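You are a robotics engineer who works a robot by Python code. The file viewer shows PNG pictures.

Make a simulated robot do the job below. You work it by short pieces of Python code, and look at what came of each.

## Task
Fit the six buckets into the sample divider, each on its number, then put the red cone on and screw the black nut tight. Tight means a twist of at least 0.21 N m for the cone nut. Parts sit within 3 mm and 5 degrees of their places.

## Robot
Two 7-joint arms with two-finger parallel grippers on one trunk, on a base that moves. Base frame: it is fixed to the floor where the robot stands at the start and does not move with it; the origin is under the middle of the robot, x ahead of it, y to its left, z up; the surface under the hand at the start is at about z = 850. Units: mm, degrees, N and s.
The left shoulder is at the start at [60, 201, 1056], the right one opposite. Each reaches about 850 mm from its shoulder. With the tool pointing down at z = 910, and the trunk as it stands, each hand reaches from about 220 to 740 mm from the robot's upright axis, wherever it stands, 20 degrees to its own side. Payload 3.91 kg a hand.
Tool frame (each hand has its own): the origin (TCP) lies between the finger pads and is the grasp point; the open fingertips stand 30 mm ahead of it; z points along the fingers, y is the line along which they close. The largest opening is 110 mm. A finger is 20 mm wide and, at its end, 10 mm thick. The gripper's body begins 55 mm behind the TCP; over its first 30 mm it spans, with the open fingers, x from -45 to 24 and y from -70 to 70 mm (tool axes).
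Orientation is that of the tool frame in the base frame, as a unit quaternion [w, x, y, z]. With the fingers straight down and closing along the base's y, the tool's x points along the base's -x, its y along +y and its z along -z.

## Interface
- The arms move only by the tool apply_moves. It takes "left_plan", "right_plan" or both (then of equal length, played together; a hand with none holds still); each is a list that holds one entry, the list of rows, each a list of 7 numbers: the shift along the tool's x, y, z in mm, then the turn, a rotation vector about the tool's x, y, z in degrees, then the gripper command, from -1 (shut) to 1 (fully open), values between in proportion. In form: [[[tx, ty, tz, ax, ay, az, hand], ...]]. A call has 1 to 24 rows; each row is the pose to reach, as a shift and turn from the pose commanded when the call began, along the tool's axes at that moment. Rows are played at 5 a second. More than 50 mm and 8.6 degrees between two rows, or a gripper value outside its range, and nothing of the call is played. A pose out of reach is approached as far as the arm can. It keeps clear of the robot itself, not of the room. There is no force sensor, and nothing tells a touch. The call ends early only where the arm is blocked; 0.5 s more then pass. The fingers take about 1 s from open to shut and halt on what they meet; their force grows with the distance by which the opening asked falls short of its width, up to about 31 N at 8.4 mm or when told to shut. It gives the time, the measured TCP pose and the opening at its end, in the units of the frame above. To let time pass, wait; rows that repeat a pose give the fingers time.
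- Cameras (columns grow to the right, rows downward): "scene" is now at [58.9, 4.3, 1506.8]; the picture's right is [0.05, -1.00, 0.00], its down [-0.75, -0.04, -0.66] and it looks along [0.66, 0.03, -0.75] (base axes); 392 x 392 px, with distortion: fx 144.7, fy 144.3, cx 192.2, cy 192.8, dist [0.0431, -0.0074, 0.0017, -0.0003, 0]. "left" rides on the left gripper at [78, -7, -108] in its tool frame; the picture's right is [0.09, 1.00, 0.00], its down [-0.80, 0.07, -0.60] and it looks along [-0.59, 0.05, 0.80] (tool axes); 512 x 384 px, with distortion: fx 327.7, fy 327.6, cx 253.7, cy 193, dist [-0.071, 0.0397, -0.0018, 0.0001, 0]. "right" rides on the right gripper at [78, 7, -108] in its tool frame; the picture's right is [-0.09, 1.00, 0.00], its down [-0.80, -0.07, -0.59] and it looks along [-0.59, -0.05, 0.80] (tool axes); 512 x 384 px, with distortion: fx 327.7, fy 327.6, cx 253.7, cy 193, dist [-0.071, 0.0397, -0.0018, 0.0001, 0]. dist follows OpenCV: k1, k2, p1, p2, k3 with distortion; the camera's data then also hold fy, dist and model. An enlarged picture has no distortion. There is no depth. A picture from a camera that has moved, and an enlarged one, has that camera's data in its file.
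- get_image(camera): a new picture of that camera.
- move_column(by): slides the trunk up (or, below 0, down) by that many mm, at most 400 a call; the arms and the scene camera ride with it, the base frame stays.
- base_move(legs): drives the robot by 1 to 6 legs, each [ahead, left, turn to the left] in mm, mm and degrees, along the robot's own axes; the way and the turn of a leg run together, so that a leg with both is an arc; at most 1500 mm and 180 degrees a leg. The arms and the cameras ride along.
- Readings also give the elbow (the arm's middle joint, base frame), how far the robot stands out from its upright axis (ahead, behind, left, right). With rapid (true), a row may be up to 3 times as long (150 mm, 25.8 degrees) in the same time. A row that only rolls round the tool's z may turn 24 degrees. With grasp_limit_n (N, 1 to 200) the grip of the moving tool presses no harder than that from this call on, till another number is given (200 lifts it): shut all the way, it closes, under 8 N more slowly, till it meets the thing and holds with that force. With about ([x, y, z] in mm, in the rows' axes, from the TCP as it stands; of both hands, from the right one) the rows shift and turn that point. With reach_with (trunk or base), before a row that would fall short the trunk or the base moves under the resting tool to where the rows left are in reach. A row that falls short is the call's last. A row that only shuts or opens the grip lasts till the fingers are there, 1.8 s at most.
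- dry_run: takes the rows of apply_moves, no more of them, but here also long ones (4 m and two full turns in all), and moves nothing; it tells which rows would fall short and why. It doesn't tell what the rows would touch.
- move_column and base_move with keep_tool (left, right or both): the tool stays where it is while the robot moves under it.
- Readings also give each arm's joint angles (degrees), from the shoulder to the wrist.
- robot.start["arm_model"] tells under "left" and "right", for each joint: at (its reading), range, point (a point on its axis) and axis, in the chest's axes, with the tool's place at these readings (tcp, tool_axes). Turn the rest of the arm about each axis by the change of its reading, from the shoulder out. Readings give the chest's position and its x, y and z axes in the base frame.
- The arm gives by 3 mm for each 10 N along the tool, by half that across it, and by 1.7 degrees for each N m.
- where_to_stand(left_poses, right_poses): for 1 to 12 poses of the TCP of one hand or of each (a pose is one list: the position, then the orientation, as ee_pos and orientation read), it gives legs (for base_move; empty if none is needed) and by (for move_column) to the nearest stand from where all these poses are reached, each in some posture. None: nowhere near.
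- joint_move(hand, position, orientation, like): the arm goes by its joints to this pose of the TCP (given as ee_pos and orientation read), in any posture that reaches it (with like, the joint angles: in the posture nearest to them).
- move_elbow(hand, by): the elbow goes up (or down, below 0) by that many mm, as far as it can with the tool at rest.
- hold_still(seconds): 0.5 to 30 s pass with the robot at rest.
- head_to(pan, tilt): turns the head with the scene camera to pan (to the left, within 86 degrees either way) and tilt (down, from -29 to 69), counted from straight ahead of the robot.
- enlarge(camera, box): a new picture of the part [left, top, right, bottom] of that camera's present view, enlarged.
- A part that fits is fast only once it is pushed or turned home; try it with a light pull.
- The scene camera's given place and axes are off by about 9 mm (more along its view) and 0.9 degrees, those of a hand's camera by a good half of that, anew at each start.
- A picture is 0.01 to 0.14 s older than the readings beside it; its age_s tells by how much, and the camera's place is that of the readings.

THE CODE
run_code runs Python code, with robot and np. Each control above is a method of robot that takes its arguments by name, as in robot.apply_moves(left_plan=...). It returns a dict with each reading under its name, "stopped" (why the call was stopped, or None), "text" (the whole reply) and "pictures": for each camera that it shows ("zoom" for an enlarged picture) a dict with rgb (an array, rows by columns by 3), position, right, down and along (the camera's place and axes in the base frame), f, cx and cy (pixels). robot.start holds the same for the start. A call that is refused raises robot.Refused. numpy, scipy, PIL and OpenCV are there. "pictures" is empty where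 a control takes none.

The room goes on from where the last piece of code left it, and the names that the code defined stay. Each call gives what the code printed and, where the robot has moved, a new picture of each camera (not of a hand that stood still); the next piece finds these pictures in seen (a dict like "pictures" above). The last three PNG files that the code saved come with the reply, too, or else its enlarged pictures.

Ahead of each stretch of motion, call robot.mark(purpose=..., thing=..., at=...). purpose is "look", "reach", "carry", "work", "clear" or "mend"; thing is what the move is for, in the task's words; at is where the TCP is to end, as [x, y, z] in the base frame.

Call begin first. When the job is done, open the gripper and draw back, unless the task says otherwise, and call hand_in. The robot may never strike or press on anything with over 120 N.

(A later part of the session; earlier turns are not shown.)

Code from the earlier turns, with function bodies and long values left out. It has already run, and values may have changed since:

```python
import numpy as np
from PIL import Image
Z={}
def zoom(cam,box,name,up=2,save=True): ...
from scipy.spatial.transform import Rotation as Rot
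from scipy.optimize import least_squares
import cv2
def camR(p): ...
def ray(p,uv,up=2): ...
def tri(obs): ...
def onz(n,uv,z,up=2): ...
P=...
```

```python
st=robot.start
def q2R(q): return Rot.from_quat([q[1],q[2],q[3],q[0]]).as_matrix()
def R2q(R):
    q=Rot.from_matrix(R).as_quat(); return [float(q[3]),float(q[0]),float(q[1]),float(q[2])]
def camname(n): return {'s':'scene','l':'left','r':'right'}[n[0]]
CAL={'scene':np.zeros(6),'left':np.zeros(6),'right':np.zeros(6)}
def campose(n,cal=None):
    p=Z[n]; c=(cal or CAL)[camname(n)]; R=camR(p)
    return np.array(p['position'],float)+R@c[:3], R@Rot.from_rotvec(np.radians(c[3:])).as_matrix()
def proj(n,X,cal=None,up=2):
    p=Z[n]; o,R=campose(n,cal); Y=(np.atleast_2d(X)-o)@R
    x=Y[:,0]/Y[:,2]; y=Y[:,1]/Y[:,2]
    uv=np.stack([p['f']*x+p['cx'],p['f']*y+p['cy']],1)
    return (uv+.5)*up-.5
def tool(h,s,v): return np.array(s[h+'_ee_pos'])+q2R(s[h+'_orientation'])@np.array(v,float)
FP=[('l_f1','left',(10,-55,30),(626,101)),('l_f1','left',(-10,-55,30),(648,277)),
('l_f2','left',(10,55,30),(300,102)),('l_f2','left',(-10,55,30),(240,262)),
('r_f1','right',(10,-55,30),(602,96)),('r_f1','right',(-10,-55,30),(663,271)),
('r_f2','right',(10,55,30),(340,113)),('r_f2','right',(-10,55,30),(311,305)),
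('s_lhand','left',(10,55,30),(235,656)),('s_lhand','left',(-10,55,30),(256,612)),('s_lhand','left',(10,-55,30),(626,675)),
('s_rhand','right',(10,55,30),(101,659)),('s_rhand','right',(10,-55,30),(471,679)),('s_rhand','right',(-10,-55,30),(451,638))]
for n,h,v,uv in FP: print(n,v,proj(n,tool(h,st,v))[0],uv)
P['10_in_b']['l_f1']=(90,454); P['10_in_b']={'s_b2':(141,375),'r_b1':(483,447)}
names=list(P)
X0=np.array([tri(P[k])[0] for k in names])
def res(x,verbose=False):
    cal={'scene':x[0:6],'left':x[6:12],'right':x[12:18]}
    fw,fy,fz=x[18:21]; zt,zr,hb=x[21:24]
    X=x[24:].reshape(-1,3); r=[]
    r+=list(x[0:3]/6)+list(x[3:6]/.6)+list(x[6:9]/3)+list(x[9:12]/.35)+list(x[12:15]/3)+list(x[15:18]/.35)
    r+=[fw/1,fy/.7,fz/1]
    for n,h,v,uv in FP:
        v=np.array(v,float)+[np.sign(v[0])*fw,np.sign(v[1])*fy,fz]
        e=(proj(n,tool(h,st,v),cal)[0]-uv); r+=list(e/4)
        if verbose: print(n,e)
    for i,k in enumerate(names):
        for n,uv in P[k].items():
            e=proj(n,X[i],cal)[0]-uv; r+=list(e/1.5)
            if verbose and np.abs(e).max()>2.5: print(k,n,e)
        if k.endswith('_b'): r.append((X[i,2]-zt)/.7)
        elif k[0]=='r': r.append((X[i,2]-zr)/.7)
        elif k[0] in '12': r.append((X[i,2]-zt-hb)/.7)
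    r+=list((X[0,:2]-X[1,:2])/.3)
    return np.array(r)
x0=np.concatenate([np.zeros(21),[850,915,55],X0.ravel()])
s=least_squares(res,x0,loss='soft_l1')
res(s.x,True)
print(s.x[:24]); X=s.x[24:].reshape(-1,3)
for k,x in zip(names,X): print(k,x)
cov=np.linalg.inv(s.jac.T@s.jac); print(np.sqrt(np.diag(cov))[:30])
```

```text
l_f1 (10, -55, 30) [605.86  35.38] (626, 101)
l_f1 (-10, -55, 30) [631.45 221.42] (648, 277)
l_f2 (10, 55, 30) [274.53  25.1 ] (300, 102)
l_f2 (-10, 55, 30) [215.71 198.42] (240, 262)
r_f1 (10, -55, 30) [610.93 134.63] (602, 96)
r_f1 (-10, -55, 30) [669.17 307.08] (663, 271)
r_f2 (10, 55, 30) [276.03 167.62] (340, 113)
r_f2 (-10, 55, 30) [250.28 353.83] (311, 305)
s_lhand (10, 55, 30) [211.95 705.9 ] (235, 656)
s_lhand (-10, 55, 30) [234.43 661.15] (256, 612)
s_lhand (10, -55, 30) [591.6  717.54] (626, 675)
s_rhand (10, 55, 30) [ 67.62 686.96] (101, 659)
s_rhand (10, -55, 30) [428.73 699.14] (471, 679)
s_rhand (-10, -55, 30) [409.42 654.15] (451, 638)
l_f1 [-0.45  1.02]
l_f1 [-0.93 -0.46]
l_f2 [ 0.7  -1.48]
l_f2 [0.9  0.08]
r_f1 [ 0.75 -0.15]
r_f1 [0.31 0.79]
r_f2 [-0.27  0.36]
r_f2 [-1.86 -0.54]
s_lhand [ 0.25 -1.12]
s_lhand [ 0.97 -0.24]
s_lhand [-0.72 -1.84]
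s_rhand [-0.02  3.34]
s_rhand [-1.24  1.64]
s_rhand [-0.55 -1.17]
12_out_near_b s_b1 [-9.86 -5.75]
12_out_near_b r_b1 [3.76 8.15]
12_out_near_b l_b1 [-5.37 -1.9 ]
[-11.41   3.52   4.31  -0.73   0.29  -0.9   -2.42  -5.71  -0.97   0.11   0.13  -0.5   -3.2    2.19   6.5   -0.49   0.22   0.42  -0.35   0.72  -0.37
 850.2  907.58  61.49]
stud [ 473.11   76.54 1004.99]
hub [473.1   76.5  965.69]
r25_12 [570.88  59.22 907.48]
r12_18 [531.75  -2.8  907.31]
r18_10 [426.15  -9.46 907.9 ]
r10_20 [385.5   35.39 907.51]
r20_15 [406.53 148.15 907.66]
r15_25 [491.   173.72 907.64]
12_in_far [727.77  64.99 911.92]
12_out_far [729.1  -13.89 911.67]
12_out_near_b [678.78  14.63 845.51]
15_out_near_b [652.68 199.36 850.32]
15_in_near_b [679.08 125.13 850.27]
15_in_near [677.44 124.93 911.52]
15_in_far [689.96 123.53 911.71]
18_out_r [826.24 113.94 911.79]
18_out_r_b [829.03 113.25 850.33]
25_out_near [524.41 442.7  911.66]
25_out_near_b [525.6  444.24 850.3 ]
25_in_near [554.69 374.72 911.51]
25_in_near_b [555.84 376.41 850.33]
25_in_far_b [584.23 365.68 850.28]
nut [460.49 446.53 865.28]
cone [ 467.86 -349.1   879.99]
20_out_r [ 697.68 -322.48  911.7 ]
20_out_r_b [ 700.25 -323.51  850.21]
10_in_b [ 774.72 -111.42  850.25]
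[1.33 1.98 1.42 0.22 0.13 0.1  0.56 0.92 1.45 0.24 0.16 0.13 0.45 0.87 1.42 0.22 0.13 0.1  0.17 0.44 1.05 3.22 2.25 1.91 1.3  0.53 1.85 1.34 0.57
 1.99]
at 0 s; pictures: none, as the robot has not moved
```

```python
CAL={'scene':s.x[0:6].copy(),'left':s.x[6:12].copy(),'right':s.x[12:18].copy()}
def ray(p_or_n,uv,up=2):
    n=p_or_n; p=Z[n]; o,R=campose(n)
    u=(uv[0]+.5)/up-.5; v=(uv[1]+.5)/up-.5
    d=R@np.array([(u-p['cx'])/p['f'],(v-p['cy'])/p['f'],1]); return o,d/np.linalg.norm(d)
def onz(n,uv,z,up=2):
    o,d=ray(n,uv,up); return o+d*(z-o[2])/d[2]
def tri(obs):
    A=np.zeros((3,3));b=np.zeros(3);rs=[]
    for n,uv in obs.items():
        o,d=ray(n,uv); M=np.eye(3)-np.outer(d,d); A+=M;b+=M@o; rs.append((o,M))
    X=np.linalg.solve(A,b); return X,[round(float(np.linalg.norm(M@(X-o))),1) for o,M in rs]
print('edge',onz('s_div',(0,706),850),onz('s_div',(400,780),850),onz('s_b3',(0,660),850),onz('s_left',(140,440),850))
print('back',onz('s_b1',(0,163),850),onz('s_b1',(783,290),850),onz('s_b2',(783,338),850))
print('20',[onz('s_b2',u,911.6) for u in [(401,307),(598,410),(539,290),(573,306)]])
print('10',[onz('s_b2',u,911.6) for u in [(154,287),(157,283),(272,235)]])
print('18',[onz('s_b1',u,911.6) for u in [(391,266),(313,198),(285,198)]])
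print('25',[onz('s_b3',u,911.6) for u in [(226,359),(402,317),(445,270)]])
zoom('scene',[90,200,320,392],'s_low')
zoom('scene',[230,120,392,330],'s_right')
```

```text
edge [350.23 223.66 850.  ] [330.06  63.47 850.  ] [406.   514.51 850.  ] [485.98 930.75 850.  ]
back [993.25 383.22 850.  ] [ 901.2 -109.6  850. ] [ 831.4  -476.35  850.  ]
20 [array([ 768.37, -237.29,  911.6 ]), array([ 697.66, -322.77,  911.6 ]), array([ 787.41, -311.92,  911.6 ]), array([ 775.74, -327.11,  911.6 ])]
10 [array([ 774.99, -110.13,  911.6 ]), array([ 778.35, -111.88,  911.6 ]), array([ 823.09, -176.27,  911.6 ])]
18 [array([826.44, 114.54, 911.6 ]), array([884.92, 164.71, 911.6 ]), array([883.71, 180.47, 911.6 ])]
25 [array([524.25, 442.41, 911.6 ]), array([553.35, 374.74, 911.6 ]), array([582.64, 364.95, 911.6 ])]
at 0 s; pictures: s_low.png, s_right.png
```

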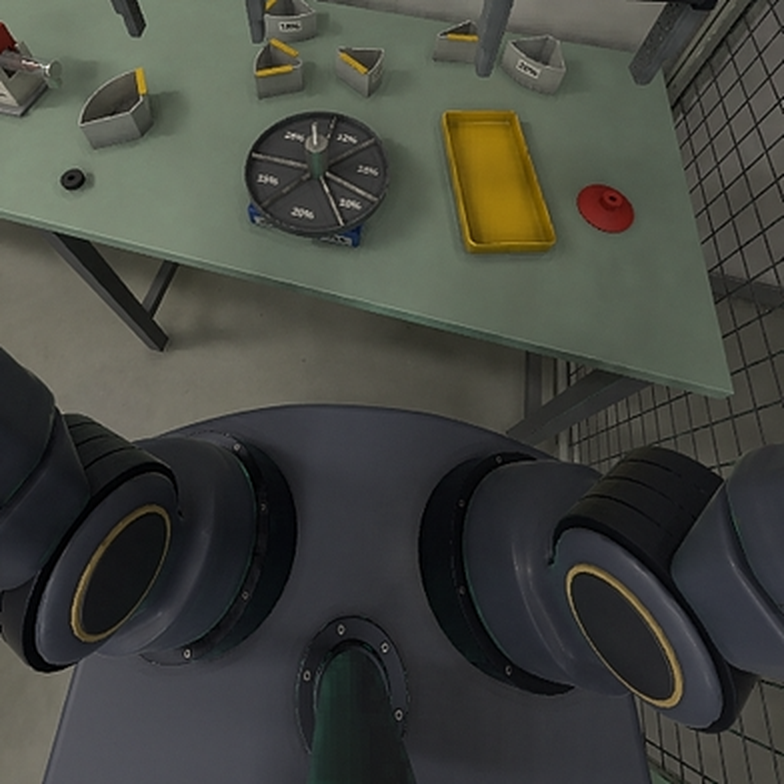

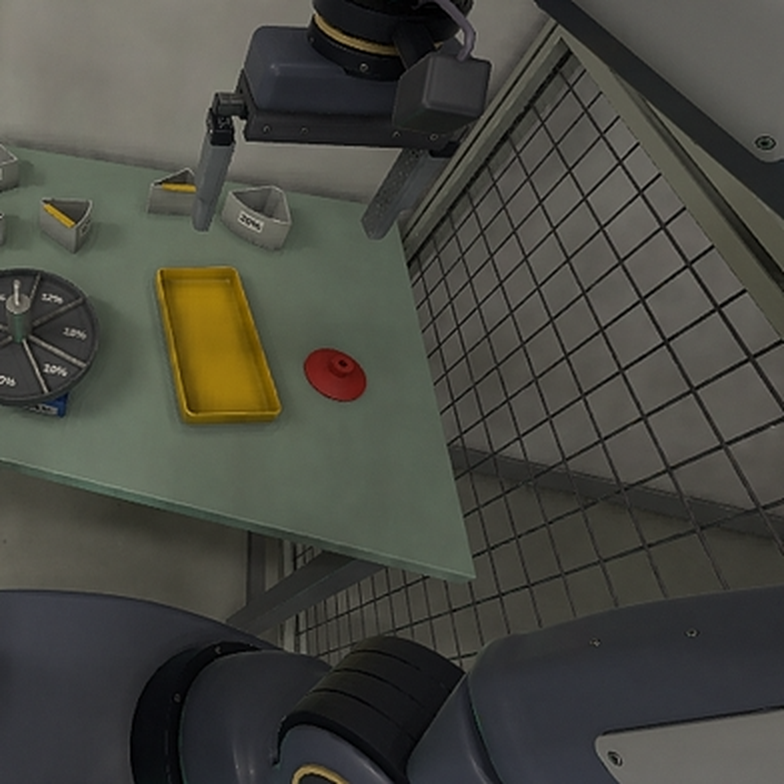

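```python
for z in (860,900): print('trunk',z,[onz('s_low',u,z).round() for u in [(330,404),(420,411),(500,436),(230,412),(140,440)]])
print('table corner',onz('s_low',(732,394),850),onz('s_right',(398,226),850))
print('legs',onz('s_low',(165,350),0),onz('s_low',(60,236),820),onz('s_low',(620,378),820))
R0=np.diag([-1.,1,-1])
def Rt(psi): return Rot.from_euler('z',psi,degrees=True).as_matrix()@R0
def pose(p,psi): return [float(a) for a in p]+R2q(Rt(psi))
def wrap(a): return (a+180)%360-180
ALPHA={20:72,10:36,18:64.8,12:43.2,25:90,15:54}
C=np.array([473.1,76.5]); TH0=-10.4
def sect(th0):
    out={};a=th0
    for k in (12,18,10,20,15,25):
        out[k]=wrap(a-ALPHA[k]/2); a-=ALPHA[k]
    return out
SEC=sect(TH0); print(SEC)
def u(a): return np.array([np.cos(np.radians(a)),np.sin(np.radians(a))])
# rough bucket poses: inner face middle and outward direction
B={20:((781.6,-319.5),142.3),10:((776.6,-111),-73),18:((884.3,172.6),-173),12:((725,66),-110.6),25:((568,369.8),70),15:((683.7,124.2),83)}
W={k:np.array(p)+u(b)*78 for k,(p,b) in B.items()}
print(W)
RP=[pose([*W[20],912],52),pose([*(C+96*u(SEC[20])),960],79.6),pose([*W[10],912],17),pose([*(C+96*u(SEC[10])),960],-46.4),pose([*W[12],912],-20.6),pose([*(C+96*u(SEC[12])),960],58),pose([468,-349,900],0),pose([*C,1040],0),pose([*W[10],1000],17),pose([*(C+96*u(SEC[20])),1060],79.6)]
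LP=[pose([*W[18],912],-83),pose([*W[18],1000],-83),pose([*(C+96*u(SEC[18])),960],4),pose([*W[25],912],-20),pose([*(C+96*u(SEC[25])),960],-55),pose([*W[15],912],-7),pose([*(C+96*u(SEC[15])),960],16.6),pose([460,446,885],0),pose([*C,1030],0)]
print(robot.where_to_stand(left_poses=LP,right_poses=RP))
print(robot.where_to_stand(left_poses=LP))
print(robot.where_to_stand(right_poses=RP))
```

```text
trunk 860 [array([185.,  36., 860.]), array([184., -65., 860.]), array([ 165., -151.,  860.]), array([171., 147., 860.]), array([139., 238., 860.])]
trunk 900 [array([177.,  35., 900.]), array([177., -60., 900.]), array([ 159., -141.,  900.]), array([164., 139., 900.]), array([134., 224., 900.])]
table corner [ 225.49 -431.55  850.  ] [ 772.67 -538.95  850.  ]
legs [461.86 536.26   0.  ] [388.43 451.88 820.  ] [ 243.2  -319.67  820.  ]
{12: -32.0, 18: -86.0, 10: -136.4, 20: 169.60000000000002, 15: 106.60000000000002, 25: 34.60000000000002}
{20: array([ 719.88, -271.8 ]), 10: array([ 799.4 , -185.59]), 18: array([806.88, 163.09]), 12: array([697.56,  -7.01]), 25: array([594.68, 443.1 ]), 15: array([693.21, 201.62])}
{'stopped': None, 'text': 'legs: [[300.0, 75.0, 0.0]]\nby: -200.0', 'legs': [[300.0, 75.0, 0.0]], 'by': -200.0, 'pictures': {}}
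{'stopped': None, 'text': 'legs: [[300.0, 75.0, 0.0], [0.0, 0.0, -15.0]]\nby: -200.0', 'legs': [[300.0, 75.0, 0.0], [0.0, 0.0, -15.0]], 'by': -200.0, 'pictures': {}}
{'stopped': None, 'text': 'legs: [[300.0, 75.0, 0.0]]\nby: -200.0', 'legs': [[300.0, 75.0, 0.0]], 'by': -200.0, 'pictures': {}}
at 0 s; pictures: scene
```

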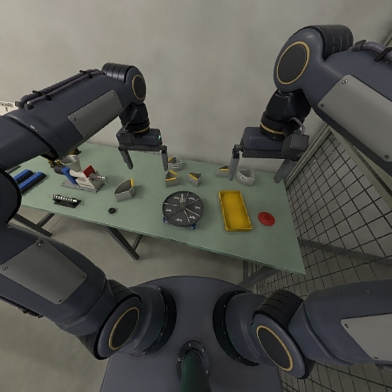

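```python
AM=st['arm_model']
def fk(h,q,full=False):
    m=AM[h]; R=np.eye(3); t=np.zeros(3); pts=[];axs=[]
    for i in range(7):
        p=np.array(m['point'][i]); a=np.array(m['axis'][i]); a=a/np.linalg.norm(a)
        pts.append(R@p+t); axs.append(R@a)
        Ri=Rot.from_rotvec(a*np.radians(q[i]-m['at'][i])).as_matrix()
        t=R@(p-Ri@p)+t; R=R@Ri
    P_=R@np.array(m['tcp'])+t; Rr=R@np.array(m['tool_axes']).T
    return (P_,Rr,np.array(pts),np.array(axs)) if full else (P_,Rr)
for h in('left','right'):
    d=[]
    for q4 in (2,10,20,30,40,50):
        q=np.array(AM[h]['at']);q[3]=q4; _,_,pts,_=fk(h,q,True); d.append(np.linalg.norm(pts[5]-pts[1]))
    print(h,np.array(d))
def ik(h,p,R,chest,yaw=0,q0=None,w=0.02):
    Rc=Rot.from_euler('z',yaw,degrees=True).as_matrix(); pl=Rc.T@(np.array(p)-chest); Rl=Rc.T@R
    rg=np.array(AM[h]['range']); q0=np.array(AM[h]['at'] if q0 is None else q0)
    def f(q):
        P_,Rr=fk(h,q); return np.concatenate([P_-pl,200*Rot.from_matrix(Rr@Rl.T).as_rotvec(),w*(q-q0)*[1,1,1,.3,1,.3,0.01]])
    s=least_squares(f,np.clip(q0,rg[:,0]+3,rg[:,1]-3),bounds=(rg[:,0]+2,rg[:,1]-2))
    return s.x,np.linalg.norm(s.fun[:6])
def ev(chest,yaw):
    for h,PP in(('right',RP),('left',LP)):
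        for ps in PP:
            q,e=ik(h,ps[:3],q2R(ps[3:]),np.array(chest),yaw); print(h,np.round(ps[:3]),q.round(),round(e,1))
ev([105,0,1055+60],0)
```

```text
left [649.88 647.51 640.13 627.88 610.87 589.21]
right [649.87 647.5  640.11 627.86 610.85 589.19]
right [ 720. -272.  912.] [  3.  59.  -8.  61. -15.  59. -51.] 0.0
right [379.  94. 960.] [-48.  47.   7. 111. -25.  42.  -4.] 0.0
right [ 799. -186.  912.] [ -2.  79.  -2.  24. -18.  78. -12.] 0.0
right [404.  10. 960.] [-40.  38.   2. 120. -27.  38. 112.] 0.0
right [698.  -7. 912.] [-20.  69.  -2.  58. -19.  61.  50.] 0.0
right [555.  26. 960.] [-31.  51.  -0.  91. -22.  51. -12.] 0.0
right [ 468. -349.  900.] [  7.  30. -22. 117. -16.  27. -11.] 0.0
right [ 473.   76. 1040.] [-40.  41.   6.  96. -21.  59.  59.] 0.0
right [ 799. -186. 1000.] [ -4.  75.  -1.  17. -19.  89. -13.] 0.0
right [ 379.   94. 1060.] [-48.  35.  12. 105. -20.  59.  -8.] 0.0
left [807. 163. 912.] [ -3.  84.  -1.  15. -19.  83. -77.] 0.0
left [ 807.  163. 1000.] [ -6.  82.  -0.   4. -20.  96. -79.] 0.8
left [480. -19. 960.] [-33.  44.   4. 107. -27.  45.  61.] 0.0
left [595. 443. 912.] [ 19.  42. -13.  81. -11.  48. -42.] 0.0
left [552. 131. 960.] [-16.  38.  -5. 105. -24.  45. -25.] 0.0
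left [693. 202. 912.] [ -3.  56.  -6.  71. -19.  55.   4.] 0.0
left [446. 168. 960.] [-16.  24.  -7. 128. -30.  36.  51.] 0.0
left [460. 446. 885.] [ 23.  32. -20. 107. -10.  30. -31.] 0.0
left [ 473.   76. 1030.] [-25.  25.   3. 114. -24.  53.  44.] 0.0
at 0 s; pictures: none, as the robot has not moved
```

```python
zoom('left',[190,50,275,114],'l_d1')
zoom('left',[125,45,210,109],'l_d2')
zoom('left',[190,165,275,245],'l_15')
```

```text
at 0 s; pictures: l_d1.png, l_d2.png, l_15.png
```

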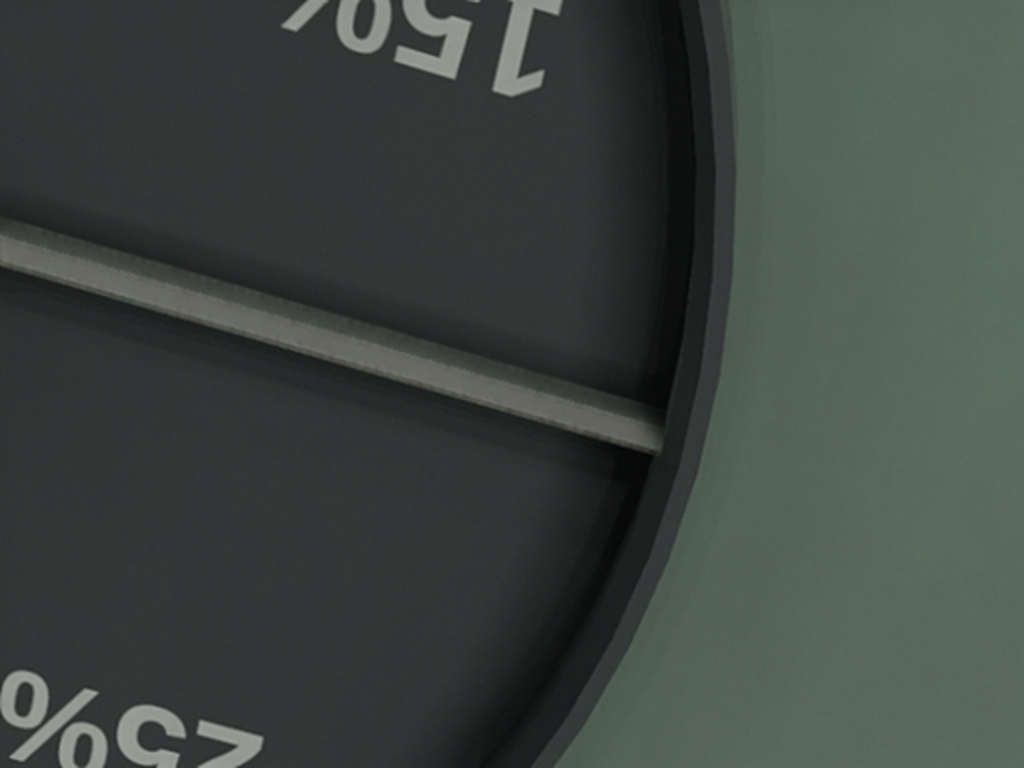

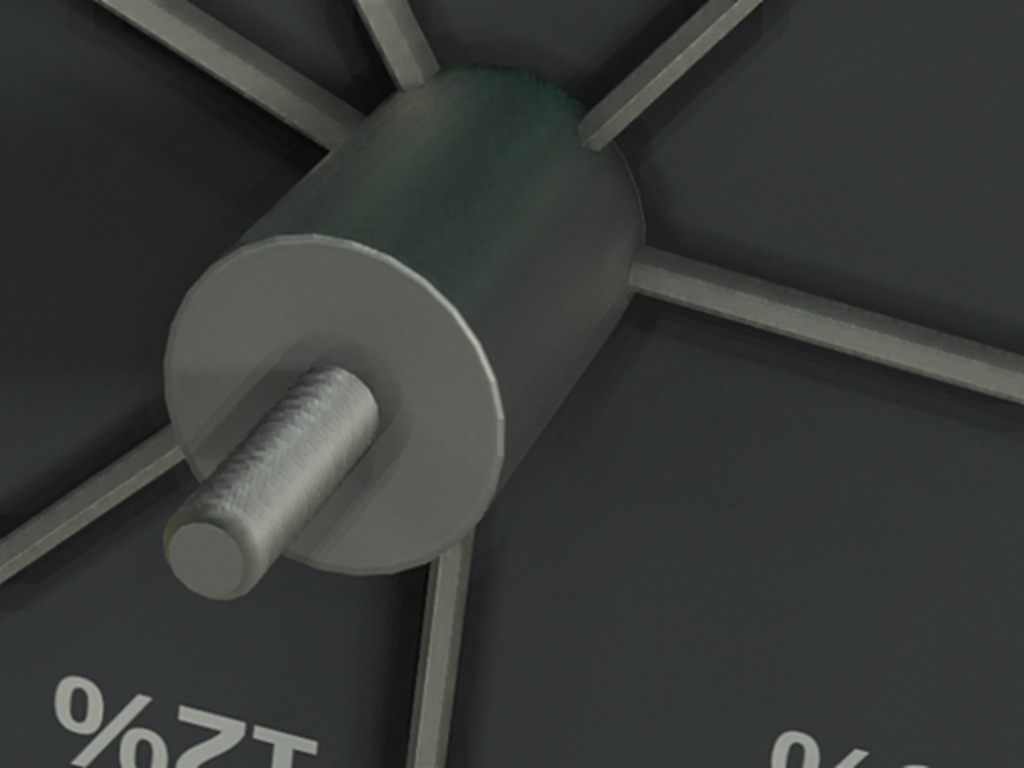

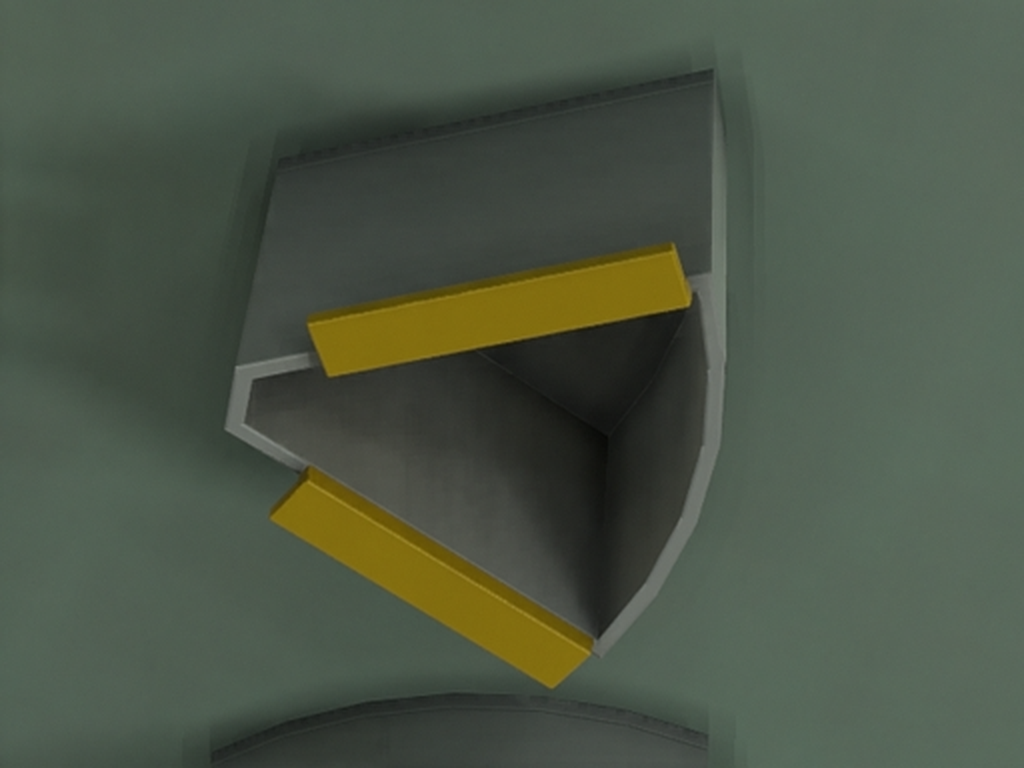

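```python
zoom('right',[410,60,495,124],'r_d1')
zoom('right',[330,25,415,89],'r_d2')
zoom('left',[405,42,490,106],'l_nut')
```

```text
at 0 s; pictures: r_d1.png, r_d2.png, l_nut.png
```

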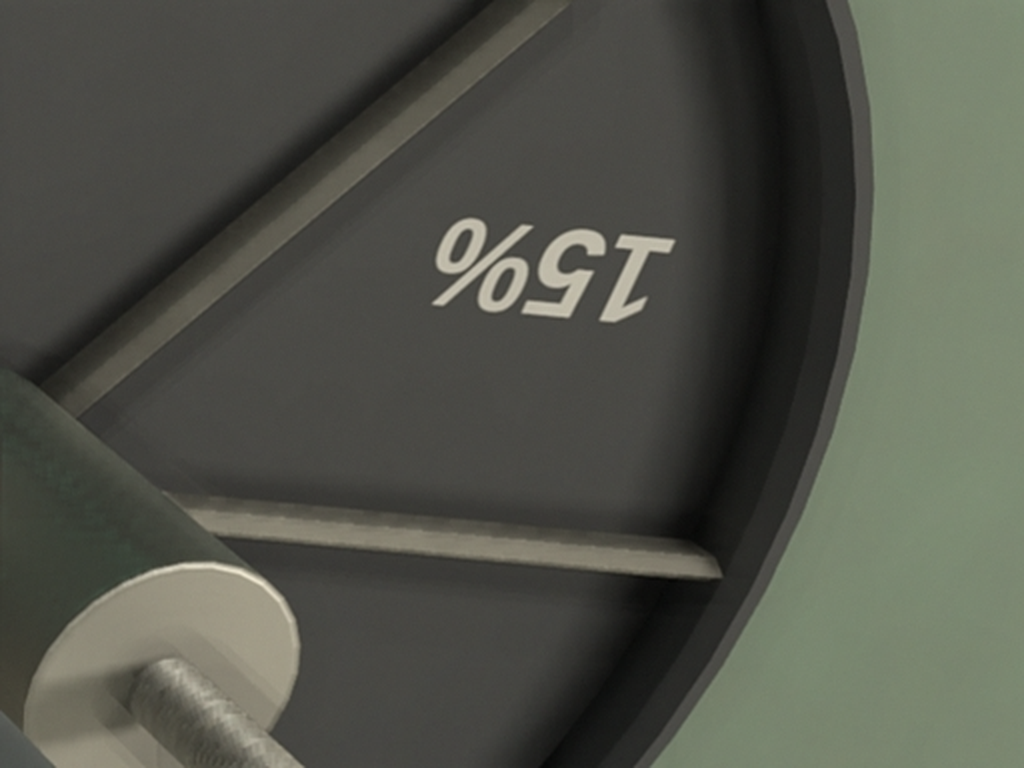

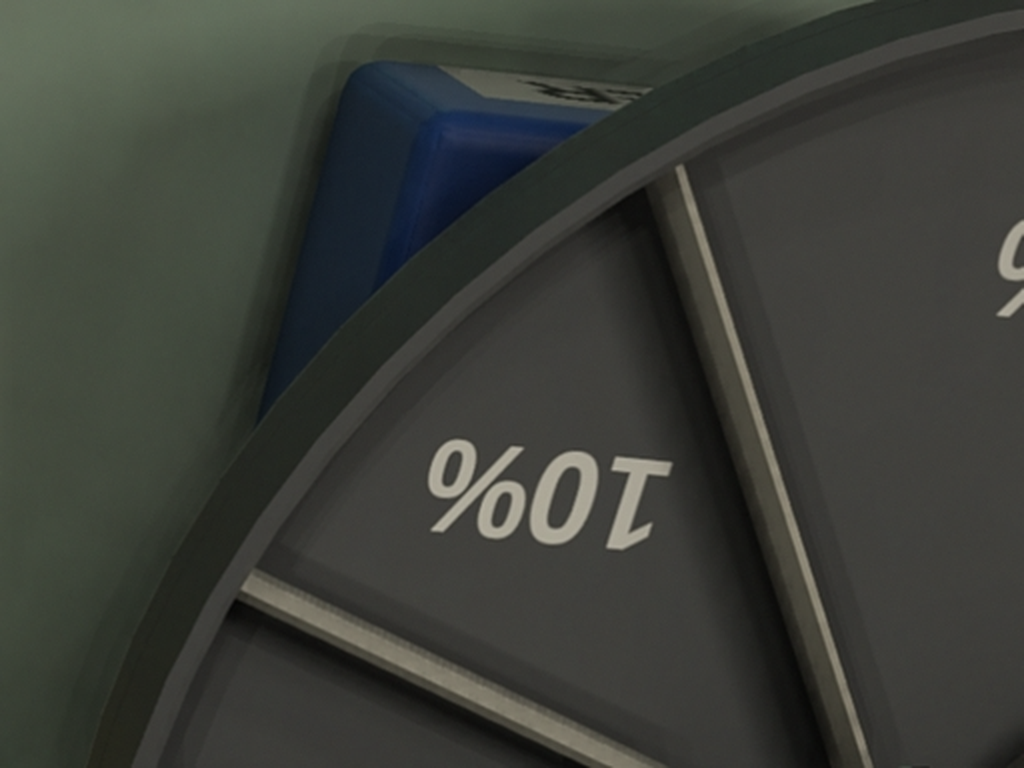

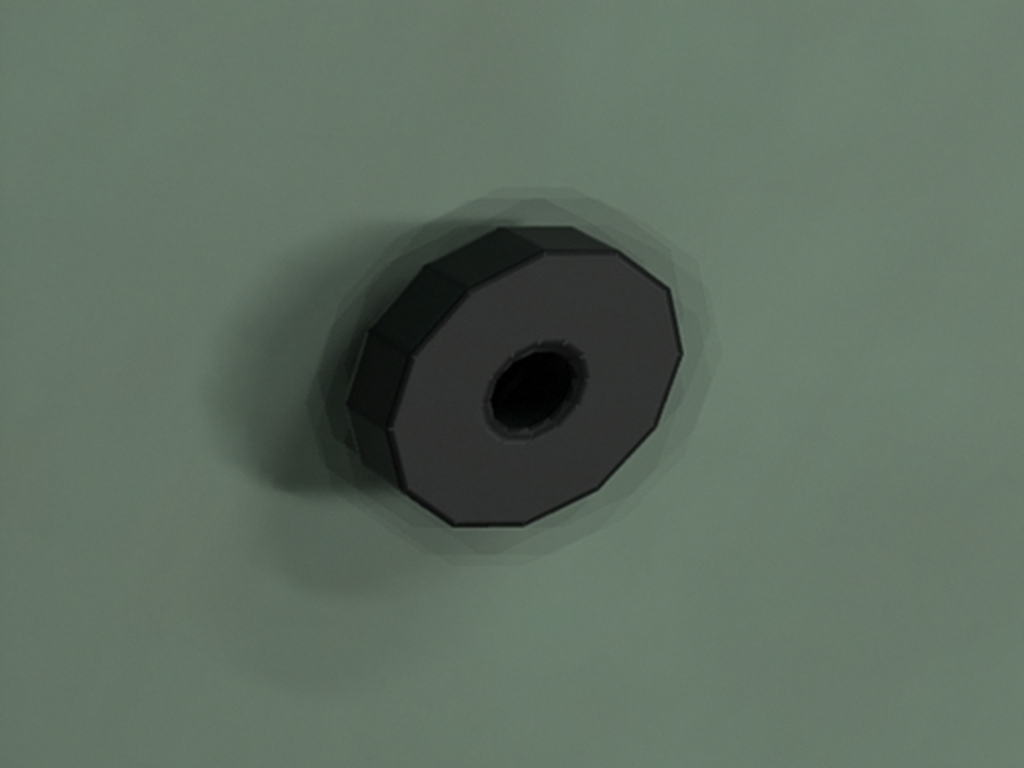

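```python
pts=[(236,367),(225,431),(599,658),(711,272),(724,370),(720,444),(699,520),(657,595)]
Q=np.array([onz('l_15',p,911.6) for p in pts]); print(Q)
def inter(a,b,c,d):
    t=np.linalg.solve(np.stack([b-a,c-d],1),c-a); return a+t[0]*(b-a)
ap=inter(Q[0,:2],Q[3,:2],Q[1,:2],Q[2,:2]); print('apex',ap)
for q in Q: d=q[:2]-ap; print(np.linalg.norm(d).round(1),np.degrees(np.arctan2(d[1],d[0])).round(1))
print('wall',onz('l_15',(251,379),911.6),onz('l_15',(245,422),911.6),onz('l_15',(703,444),911.6))
print('lip',np.array([onz('l_15',p,914.5) for p in [(307,324),(328,377),(692,304),(672,251),(270,518),(552,689),(591,653),(308,479)]]))
N=np.array([onz('l_nut',p,864) for p in [(543,251),(617,250),(669,289),(683,354),(657,428),(598,490),(524,527),(454,527),(402,491),(388,429),(412,355),(468,292)]])
c=N.mean(0); print('nut',c,np.linalg.norm(N-c,axis=1),np.degrees(np.arctan2(N[:,1]-c[1],N[:,0]-c[0]))%30)
print('nut bottom',np.array([onz('l_nut',p,850.2) for p in [(501,227),(572,226),(425,267),(369,331),(346,403)]]),N[[0,1,11,10,9]])
def circ(n,pts,z):
    Q=np.array([onz(n,p,z)[:2] for p in pts]); A=np.c_[2*Q,np.ones(len(Q))]; s=np.linalg.lstsq(A,(Q**2).sum(1),rcond=None)[0]
    r=np.sqrt(s[2]+s[0]**2+s[1]**2); return s[:2],round(r,2),(np.linalg.norm(Q-s[:2],axis=1)-r).round(1)
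print('hub',circ('l_d2',[(164,370),(300,234),(504,430),(380,575),(215,265),(460,325)],965.7))
print('stud',circ('l_d2',[(165,538),(222,600),(255,585)],1003))
print('cone top',circ('r_cone',[(386,450),(455,390),(556,480),(490,547)],880))
print('cone hole',circ('r_cone',[(436,462),(466,437),(506,472),(478,499)],880),circ('r_cone',[(443,460),(467,440),(503,470),(476,495)],879))
for z in(850,852,854): print('cone rim',circ('r_cone',[(266,345),(570,632),(340,520),(700,595),(300,240)],z))
for z in (866,868,870): print('neck base',z,circ('r_cone',[(480,357),(580,445),(545,380),(440,368)],z))
print('rim',circ('l_div',[(926,350),(550,734),(760,675),(300,660),(120,470)],911))
print('rim',circ('r_div',[(864,310),(800,530),(260,700),(820,160)],911))
print('text',tri({'l_d1':(495,92),'r_d1':(601,320)}),tri({'l_d1':(283,28),'r_d1':(433,303)}))
```

```text
[[677.39 124.96 911.6 ]
 [690.95 123.24 911.6 ]
 [735.49 187.9  911.6 ]
 [650.87 199.32 911.6 ]
 [670.2  203.27 911.6 ]
 [685.63 204.12 911.6 ]
 [702.36 202.21 911.6 ]
 [719.86 196.66 911.6 ]]
apex [682.42 110.86]
15.0 109.6
15.0 55.4
93.6 55.4
93.9 109.6
93.2 97.5
93.3 88.0
93.5 77.7
93.6 66.4
wall [679.63 127.39 911.6 ] [688.72 126.48 911.6 ] [685.91 201.34 911.6 ]
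lip [[665.26 136.47 914.5 ]
 [675.65 140.02 914.5 ]
 [655.26 196.75 914.5 ]
 [645.29 192.72 914.5 ]
 [706.51 131.11 914.5 ]
 [740.88 180.24 914.5 ]
 [731.71 186.35 914.5 ]
 [697.4  137.23 914.5 ]]
nut [461.22 447.52 864.  ] [16.21 16.09 15.98 16.1  16.25 16.11 16.19 16.03 16.06 15.97 16.01 15.97] [22.03 22.23 21.14 20.84 20.95 21.3  21.46 21.84 20.58 20.88 20.62 21.59]
nut bottom [[446.82 443.69 850.2 ]
 [445.91 451.83 850.2 ]
 [451.95 436.88 850.2 ]
 [459.55 433.49 850.2 ]
 [467.82 434.34 850.2 ]] [[446.2  441.44 864.  ]
 [445.29 449.69 864.  ]
 [451.3  435.01 864.  ]
 [458.62 431.72 864.  ]
 [466.92 432.6  864.  ]]
hub (array([473.77,  76.45]), np.float64(14.9), array([-0.1,  0.2,  0.2,  0. , -0. , -0.3]))
stud (array([473.81,  76.3 ]), np.float64(3.88), array([ 0., -0., -0.]))
cone top (array([ 468.29, -349.2 ]), np.float64(12.97), array([-0. ,  0.1, -0. ,  0. ]))
cone hole (array([ 468.03, -349.16]), np.float64(5.24), array([ 0.1, -0.1,  0.1, -0.1])) (array([ 468.4 , -349.27]), np.float64(4.59), array([ 0., -0.,  0., -0.]))
cone rim (array([ 470.31, -350.69]), np.float64(40.37), array([ 0.2,  0. , -0.1,  0. , -0.1]))
cone rim (array([ 469.57, -349.84]), np.float64(40.21), array([ 0.2,  0. , -0.1,  0. , -0.1]))
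cone rim (array([ 468.82, -348.99]), np.float64(40.06), array([ 0.2,  0. , -0.1,  0. , -0.1]))
neck base 866 (array([ 468.1 , -349.05]), np.float64(12.66), array([-0.1, -0. ,  0.1,  0.1]))
neck base 868 (array([ 467.34, -348.18]), np.float64(12.6), array([-0.1, -0. ,  0.1,  0.1]))
neck base 870 (array([ 466.57, -347.31]), np.float64(12.55), array([-0.1, -0. ,  0.1,  0.1]))
rim (array([475.91,  77.41]), np.float64(102.07), array([ 0.2, -0.3, -0.2,  0.8, -0.4]))
rim (array([477.1 ,  78.66]), np.float64(104.01), array([-1.6,  0.8, -0.1,  0.9]))
text (array([460.83, 154.51, 900.53]), [0.1, 0.1]) (array([456.76, 133.1 , 900.53]), [0.0, 0.0])
at 0 s; pictures: none, as the robot has not moved
```

```python
S=dict(robot.start)   # latest readings
GR={'left':1.0,'right':1.0}
def upd(r):
    for k,v in r.items():
        if k not in('pictures','text'): S[k]=v
    return r
def cur(h): return np.array(S[h+'_ee_pos'],float),q2R(S[h+'_orientation'])
def psi_of(R): return float(np.degrees(np.arctan2(-R[0,1],R[1,1])))
def gv(w): return float(np.clip(w/55.-1,-1,1))
def torows(p0,Rb,poses):
    rows=[];prev=np.zeros(3)
    for p,R,g in poses:
        v=np.degrees(Rot.from_matrix(Rb.T@R).as_rotvec()); n=np.linalg.norm(v)
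        if n>1e-6:
            c=[v*(1+k*360/n) for k in(-1,0,1)]; v=min(c,key=lambda a:np.linalg.norm(a-prev))
        prev=v; rows.append([float(a) for a in [*(Rb.T@(np.array(p)-p0)),*v,g]])
    return rows
def dry(h,wps):
    p0,Rb=cur(h); rows=torows(p0,Rb,[(p,Rt(ps),GR[h]) for p,ps in wps])
    return robot.dry_run(**{h+'_plan':[rows]})['text']
def emu(p,psi,base,up):  # pose as it would lie for the robot at another stand
    Rc=Rot.from_euler('z',base[2],degrees=True).as_matrix()
    return Rc.T@(np.array(p,float)-[base[0],base[1],up]),psi-base[2]
A_=(99,70,4);B_=(99,70,-11)
for up in(0,60):
    print(up,dry('right',[emu([*W[20],1000],52,A_,up),emu([*W[20],912],52,A_,up),emu([*W[20],1000],52,A_,up),emu([378,94,1060],80,A_,up),emu([378,94,962],80,A_,up),emu([378,94,1040],80,A_,up),emu([*W[10],980],17,A_,up),emu([*W[10],912],17,A_,up),emu([*W[10],990],17,A_,up),emu([404,10,1050],-46,A_,up),emu([404,10,962],-46,A_,up)]))
    print(up,dry('left',[emu([*W[18],1000],-83,B_,up),emu([*W[18],912],-83,B_,up),emu([*W[18],1020],-83,B_,up),emu([480,-19,1090],4,B_,up),emu([480,-19,962],4,B_,up)]))
```

```text
0 every row is in reach
0 every row is in reach
60 every row is in reach
60 every row is in reach
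at 0 s; pictures: scene
```

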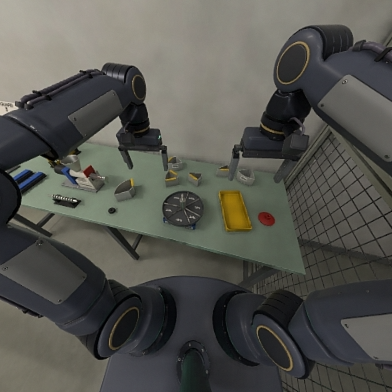

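```python
TR=np.array([(185,0),(185,36),(184,-65),(165,-151),(139,-238),(171,147),(139,238)])
def gap(base):
    Rc=Rot.from_euler('z',base[2],degrees=True).as_matrix()[:2,:2]; T=TR@Rc.T+base[:2]
    return 302.5-(T@u(-10.8)).max()
for base in [(107,100,0),(108,100,-2),(110,100,-4),(111,100,-6),(100,100,-2)]:
    for up in (0,60):
        a=dry('right',[emu([*W[20],1000],52,base,up),emu([*W[20],912],52,base,up),emu([*W[10],965],17,base,up),emu([*W[10],912],17,base,up)])
        b=dry('left',[emu([*W[18],965],-83,base,up),emu([*W[18],912],-83,base,up),emu([*W[18],990],-83,base,up)])
        print(base,up,round(gap(np.array(base)),1),'|',a[:150],'|',b[:150])
print(gap(np.array(A_)),gap(np.array(B_)))
```

```text
(107, 100, 0) 0 23.2 | every row is in reach | left hand would fall short: row 1, 2, 3 (row 1: joint 4 at its end (1 is at the shoulder); short by 18.0 mm and 4.0 degrees; no clear posture reaches 
(107, 100, 0) 60 23.2 | every row is in reach | left hand would fall short: row 1, 2, 3 (row 1: joint 4 at its end (1 is at the shoulder); short by 6.0 mm and 1.0 degrees; no clear posture reaches t
(108, 100, -2) 0 23.4 | every row is in reach | left hand would fall short: row 1, 3 (row 1: joint 4 at its end (1 is at the shoulder); short by 5.0 mm and 1.0 degrees; the last pose is in reach wit
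(108, 100, -2) 60 23.4 | every row is in reach | every row is in reach
(110, 100, -4) 0 22.8 | right hand would fall short: row 3 (row 3: joint 4 at its end (1 is at the shoulder); short by 9.0 mm and 2.0 degrees; another posture of the arm reac | every row is in reach
(110, 100, -4) 60 22.8 | every row is in reach | every row is in reach
(111, 100, -6) 0 23.4 | right hand would fall short: row 3, 4 (row 3: joint 4 at its end (1 is at the shoulder); short by 18.0 mm and 5.0 degrees; no clear posture reaches th | every row is in reach
(111, 100, -6) 60 23.4 | right hand would fall short: row 3, 4 (row 3: joint 4 at its end (1 is at the shoulder); short by 5.0 mm and 1.0 degrees; no clear posture reaches the | every row is in reach
(100, 100, -2) 0 31.2 | right hand would fall short: row 3, 4 (row 3: joint 4 at its end (1 is at the shoulder); short by 15.0 mm and 4.0 degrees; the last pose is in reach w | left hand would fall short: row 1, 2, 3 (row 1: joint 4 at its end (1 is at the shoulder); short by 18.0 mm and 4.0 degrees; no clear posture reaches 
(100, 100, -2) 60 31.2 | every row is in reach | left hand would fall short: row 1, 2, 3 (row 1: joint 4 at its end (1 is at the shoulder); short by 6.0 mm and 1.0 degrees; no clear posture reaches t
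20.272085630820357 33.245717831221214
at 0 s; pictures: scene
```

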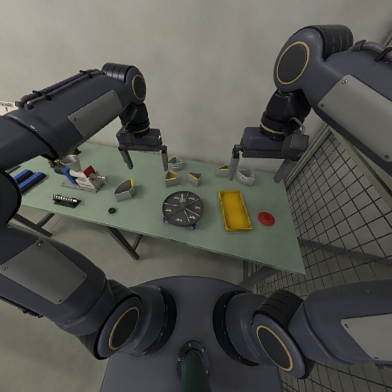

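```python
robot.mark(purpose='reach',thing='20% bucket',at=[720,-272,912])
r=upd(robot.base_move(legs=[[102,78,4]]))
print(r['text'])
```

```text
clock: 5.3
left_ee_pos: [508.0, 269.7, 1200.5]
left_orientation: [-0.001, -0.027, 1.0, 0.0]
left_width: 110.1
left_joint angles: [-19.5, 15.8, 0.6, 74.5, -19.1, 96.4, 19.0]
left_elbow: [208.4, 353.6, 1371.9]
right_ee_pos: [434.6, -55.4, 1257.0]
right_orientation: [-0.002, -0.027, 1.0, 0.0]
right_width: 110.2
right_joint angles: [-31.6, 7.1, 3.5, 78.3, -17.4, 105.8, 32.0]
right_elbow: [187.1, -227.9, 1377.6]
trunk travel left (down, up): [-500.0, 90.0]
robot x, y, heading: [78.7, 60.5, 3.0]
stands out: [489.0, 287.0, 356.0, 374.0]
chest position: [77.1, 61.9, 1055.7]
chest axes: [[0.9986, 0.0538, -0.0014], [-0.0538, 0.9986, 0.0], [0.0014, 0.0001, 1.0]]
head pan, tilt: [2.7, 48.5]
stopped in leg 1: the robot was blocked (the scanner: something stands in the base's way); the commanded pose is now the measured one
at 5 s; pictures: scene, right, left
```

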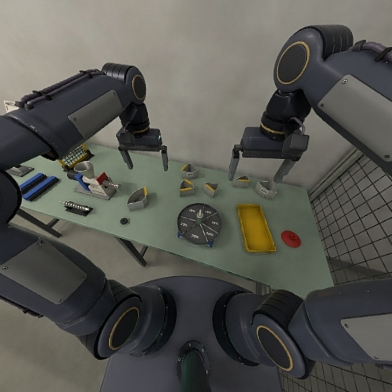

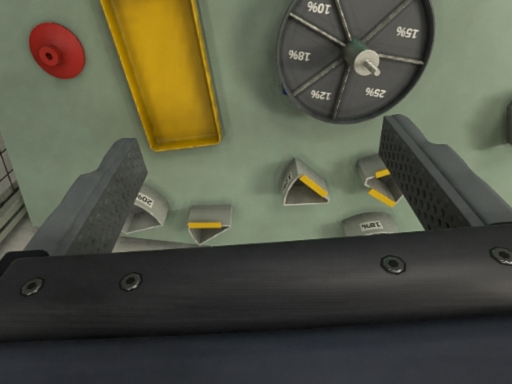

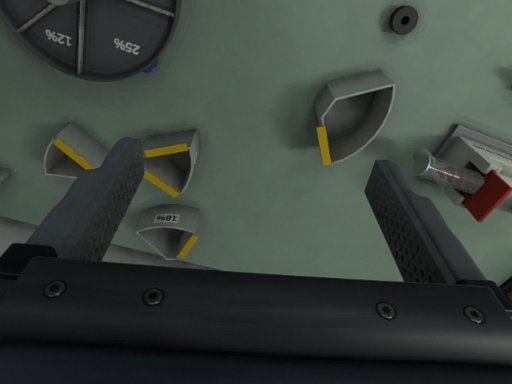

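```python
lib=r'''
from scipy.ndimage import map_coordinates, gaussian_filter
from PIL import ImageDraw
G=dict(g=2.2,xin=18.2,Ro=98.0,H=61.5,t=2.7,lipz=3.6,l0=34.3,l1=94.2,ln=7.9)
NSEG={20:6,10:3,18:6,12:4,25:8,15:5}
LIPS={20:[],10:[-1],18:[-1],12:[-1],25:[-1],15:[-1,1]}
def u3(a): return np.array([np.cos(np.radians(a)),np.sin(np.radians(a)),0.])
def bpoly(k,G=G):
    a=np.radians(ALPHA[k]/2); g=G['g']; w=G['xin']*np.tan(a)-g/np.cos(a); b=a-np.arcsin(g/G['Ro'])
    an=np.linspace(-b,b,NSEG[k]+1)
    return np.array([(G['xin'],-w)]+[(G['Ro']*np.cos(t),G['Ro']*np.sin(t)) for t in an]+[(G['xin'],w)])
def inset(V,t):
    n=len(V);out=[]
    for i in range(n):
        a=V[i]-V[i-1];b=V[(i+1)%n]-V[i];na=np.array([-a[1],a[0]])/np.linalg.norm(a);nb=np.array([-b[1],b[0]])/np.linalg.norm(b)
        out.append(V[i]+t*(na+nb)/(1+na@nb))
    return np.array(out)
def lippoly(k,sg,G=G):
    d=u3(sg*ALPHA[k]/2)[:2]; n=u3(sg*ALPHA[k]/2+sg*90)[:2]; a=-G['g']-G['t']; b=-G['g']+G['ln']
    V=np.array([d*G['l0']+n*a,d*G['l1']+n*a,d*G['l1']+n*b,d*G['l0']+n*b]); return V if sg>0 else V[::-1]
def z3(v,z): return np.array([v[0],v[1],z],float)
def bedges(k,G=G):
    "edges (A,B,pol,inward): pol 1 = brighter on the inward side"
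    V=bpoly(k,G);I=inset(V,G['t']);H=G['H'];E=[];n=len(V)
    for i in range(n):
        j=(i+1)%n; d=V[j]-V[i]; ni=z3([-d[1],d[0]],0)/np.linalg.norm(d)
        E.append((z3(V[i],H),z3(V[j],H),1,ni))
        if (I[j]-I[i])@d>0: E.append((z3(I[i],H),z3(I[j],H),1,-ni))
        else: E.append((z3(I[i],H),z3(I[i],H),1,-ni))
        E.append((z3(V[i],0),z3(V[j],0),0,ni))
    for i in (0,1,n-2,n-1): E.append((z3(V[i],0),z3(V[i],H),0,np.zeros(3)))
    for sg in LIPS[k]:
        L=lippoly(k,sg,G)
        for i in range(4):
            d=L[(i+1)%4]-L[i]; E.append((z3(L[i],H+G['lipz']),z3(L[(i+1)%4],H+G['lipz']),1,z3([-d[1],d[0]],0)/np.linalg.norm(d)))
    return E
def prism(V,z0,z1):
    N=[];D=[]
    for i in range(len(V)):
        d=V[(i+1)%len(V)]-V[i]; n=z3([d[1],-d[0]],0)/np.linalg.norm(d); N.append(n);D.append(n[:2]@V[i])
    return np.array(N+[[0,0,1],[0,0,-1]]),np.array(D+[z1,-z0])
def box(x0,x1,y0,y1,z0,z1): return prism(np.array([(x0,y0),(x1,y0),(x1,y1),(x0,y1)],float),z0,z1)
def ngon(r,n=24,a0=0): return np.array([r*u3(a0+i*360/n)[:2] for i in range(n)])
def xf(s,T): N=s[0]@T[1].T; return N,s[1]+N@T[0]
def bsolids(k,T): return [xf(prism(bpoly(k),0,G['H']),T)]+[xf(prism(lippoly(k,sg),G['H']-.3,G['H']+G['lipz']),T) for sg in LIPS[k]]
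def hsolids(h,s):
    T=(np.array(s[h+'_ee_pos'],float),q2R(s[h+'_orientation'])); w=s[h+'_width']/2; o=[box(-47,27,-75,75,-90,-51),box(-50,50,-80,80,-260,-120)]
    for sg in(-1,1):
        for th,z0,z1 in((12,-60,31),(19,-60,5)):
            a,b=sorted([sg*(w-1),sg*(w+th)]); o.append(box(-11.5,11.5,a,b,z0,z1))
    return [xf(b,T) for b in o]
def hidden(o,X,solids,eps=.25):
    hid=np.zeros(len(X),bool); d=X-o
    for N,D in solids:
        a=d@N.T; b=(D-eps-N@o)[None,:]
        with np.errstate(divide='ignore',invalid='ignore'): t=b/a
        t0=np.where(a<0,t,-np.inf).max(1); t1=np.where(a>0,t,np.inf).min(1)
        hid|=(np.maximum(t0,0)<np.minimum(t1,1))
    return hid
def T2(x,y,z,yaw,rx=0,ry=0): return np.array([x,y,z],float),Rot.from_euler('z',yaw,degrees=True).as_matrix()@Rot.from_rotvec(np.radians([rx,ry,0])).as_matrix()
def samp(E,step=4,margin=1.2):
    idx=[];fr=[]
    for i,(A,B,pol,ni) in enumerate(E):
        L=np.linalg.norm(B-A)
        if L<2*margin+.3: continue
        m=max(1,int((L-2*margin)/step)+1)
        for f in ((margin+(np.arange(m)+.5)/m*(L-2*margin))/L): idx.append(i);fr.append(f)
    return np.array(idx),np.array(fr)
def epts(E,idx,fr,T):
    A=np.array([e[0] for e in E])[idx];B=np.array([e[1] for e in E])[idx]
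    return (A+(B-A)*fr[:,None])@T[1].T+T[0]
def snap(n,E,T,solids,rng,cal=None,step=4,thr=2.0):
    "returns idx, fr, found uv, normal, px per mm"
    p=Z[n]; idx,fr=samp(E,step); X=epts(E,idx,fr,T); o,R=campose(n,cal)
    tg=np.array([(e[1]-e[0])/max(1e-9,np.linalg.norm(e[1]-e[0])) for e in E])[idx]@T[1].T
    ni=np.array([e[3] for e in E])[idx]@T[1].T; pol=np.array([e[2] for e in E])[idx]
    dep=(X-o)@R[:,2]
    uv=proj(n,X,cal,1); t2=proj(n,X+tg,cal,1)-uv; sc=p['f']/np.maximum(dep,1); tl=np.linalg.norm(t2,axis=1); t2/=tl[:,None]+1e-9; nn=np.stack([-t2[:,1],t2[:,0]],1)
    sg=np.sign(((proj(n,X+ni,cal,1)-uv)*nn).sum(1)); nn=nn*np.where(sg<0,-1,1)[:,None]
    Hh,Ww=p['rgb'].shape[:2]; m=rng*sc+4
    ok=(dep>20)&(uv[:,0]>m)&(uv[:,0]<Ww-m)&(uv[:,1]>m)&(uv[:,1]<Hh-m)&~hidden(o,X,solids)&(tl>.2*sc)
    if 'sm' not in p: p['sm']=gaussian_filter(np.sqrt(p['rgb'].astype(float))*16,(.8,.8,0))
    out=[]
    for i in np.where(ok)[0]:
        s=np.arange(-rng*sc[i]-1,rng*sc[i]+1.01,.5); w=np.linspace(-1,1,5)*min(4,max(1.5,sc[i]*.8))
        Q=uv[i]+s[:,None,None]*nn[i]+w[None,:,None]*t2[i]
        pr=np.stack([map_coordinates(p['sm'][...,c],[Q[...,1],Q[...,0]],order=1).mean(1) for c in range(3)],1)
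        gr=(pr[2:]-pr[:-2]); ss=s[1:-1]
        g=gr.mean(1) if pol[i]==1 else (-gr.mean(1) if pol[i]==-1 else np.sqrt((gr**2).mean(1)))
        j=np.argmax(g*np.exp(-.5*(ss/(rng*sc[i]*1.2))**2))
        while 0<j<len(g)-1 and (g[j+1]>g[j] or g[j-1]>g[j]): j+=1 if g[j+1]>g[j-1] else -1
        if j==0 or j==len(g)-1 or g[j]<thr: continue
        dd=.5*(g[j-1]-g[j+1])/(g[j-1]-2*g[j]+g[j+1]-1e-9)
        out.append((idx[i],fr[i],*(uv[i]+nn[i]*(ss[j]+.5*dd)),*nn[i],sc[i]))
    return np.array(out).reshape(-1,7)
def eres(n,E,T,M,cal=None):
    if len(M)==0: return np.zeros(0)
    uv=proj(n,epts(E,M[:,0].astype(int),M[:,1],T),cal,1); return ((uv-M[:,2:4])*M[:,4:6]).sum(1)/M[:,6]   # mm
def overlay(n,items,solids=(),name=None,up=2,pts=None,gain=1.0):
    p=Z[n]; a=p['rgb'] if gain==1 else (255*(p['rgb']/255.)**(1/gain)).astype(np.uint8)
    im=Image.fromarray(a); im=im.resize((im.width*up,im.height*up),Image.LANCZOS); d=ImageDraw.Draw(im); o,R=campose(n)
    for E,T,col in items:
        idx,fr=samp(E,1.5,0); X=epts(E,idx,fr,T); ok=~hidden(o,X,solids)&((X-o)@R[:,2]>20)
        for x,y in proj(n,X[ok],None,up): d.ellipse([x-.9,y-.9,x+.9,y+.9],fill=col)
    if name is not False: im.save((name or n+'_o')+'.png')
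    return im
def zat(cam,X,name,pad=6,save=False):
    "enlarge round the 3D points X"
    p=robot.get_image(camera=cam)['pictures'][cam]; Z[name]=p; o,R=campose(name); Y=(np.atleast_2d(X)-o)@R
    uv=cv2.projectPoints(Y,np.zeros(3),np.zeros(3),np.array([[p['f'],0,p['cx']],[0,p['fy'],p['cy']],[0,0,1.]]),np.array(p['dist']))[0][:,0]
    Hh,Ww=p['rgb'].shape[:2]; lo=np.maximum(uv.min(0)-pad,0); hi=np.minimum(uv.max(0)+pad,[Ww,Hh if cam=='scene' else 275])
    if (hi-lo).min()<5: del Z[name]; return None
    c=(lo+hi)/2; sz=np.maximum(hi-lo,[Ww/6,Hh/6]); lo=np.clip(c-sz/2,0,[Ww-sz[0],Hh-sz[1]]); hi=lo+sz
    q=zoom(cam,[int(round(v)) for v in (*lo,*hi)],name,save=save); q['S']=dict(S); return q
def bcorn(k,T): V=bpoly(k); return np.array([z3(v,z) for v in V for z in(0,G['H']+4)])@T[1].T+T[0]
def sheet(ims,name,w=512,cols=2):
    ims=[i.resize((w,int(i.height*w/i.width)),Image.LANCZOS) for i in ims]; h=max(i.height for i in ims); rows=(len(ims)+cols-1)//cols
    o=Image.new('RGB',(w*cols,h*rows))
    for j,i in enumerate(ims): o.paste(i,((j%cols)*w,(j//cols)*h))
    o.save(name+'.png')
'''
exec(lib)
for n in Z: Z[n].setdefault('S',dict(robot.start))
ZT=850.2
BP={k:[*(np.array(p)-G['xin']*u(b)),b] for k,(p,b) in B.items()}
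BT=lambda k:T2(BP[k][0],BP[k][1],ZT,BP[k][2])
views={k:[] for k in BP}
for k,cams in {20:'sr',10:'sr',18:'srl',12:'srl',25:'sl',15:'srl'}.items():
    for c in cams:
        n=f'{c}1_{k}'
        if zat(camname(c),bcorn(k,BT(k)),n) is not None: views[k].append(n)
def occ(n,ks=None):
    s=Z[n]['S']; o=hsolids('left',s)+hsolids('right',s)
    for k in (ks or BP): o+=bsolids(k,BT(k))
    return o
sheet([overlay(n,[(bedges(k),BT(k),'red')],occ(n),False) for k in(20,10) for n in views[k]],'a',600)
sheet([overlay(n,[(bedges(k),BT(k),'red')],occ(n),False) for k in(18,12) for n in views[k]],'b',500,3)
sheet([overlay(n,[(bedges(k),BT(k),'red')],occ(n),False) for k in(15,25) for n in views[k]],'c',500,3)
```

```text
at 5 s; pictures: a.png, b.png, c.png
```

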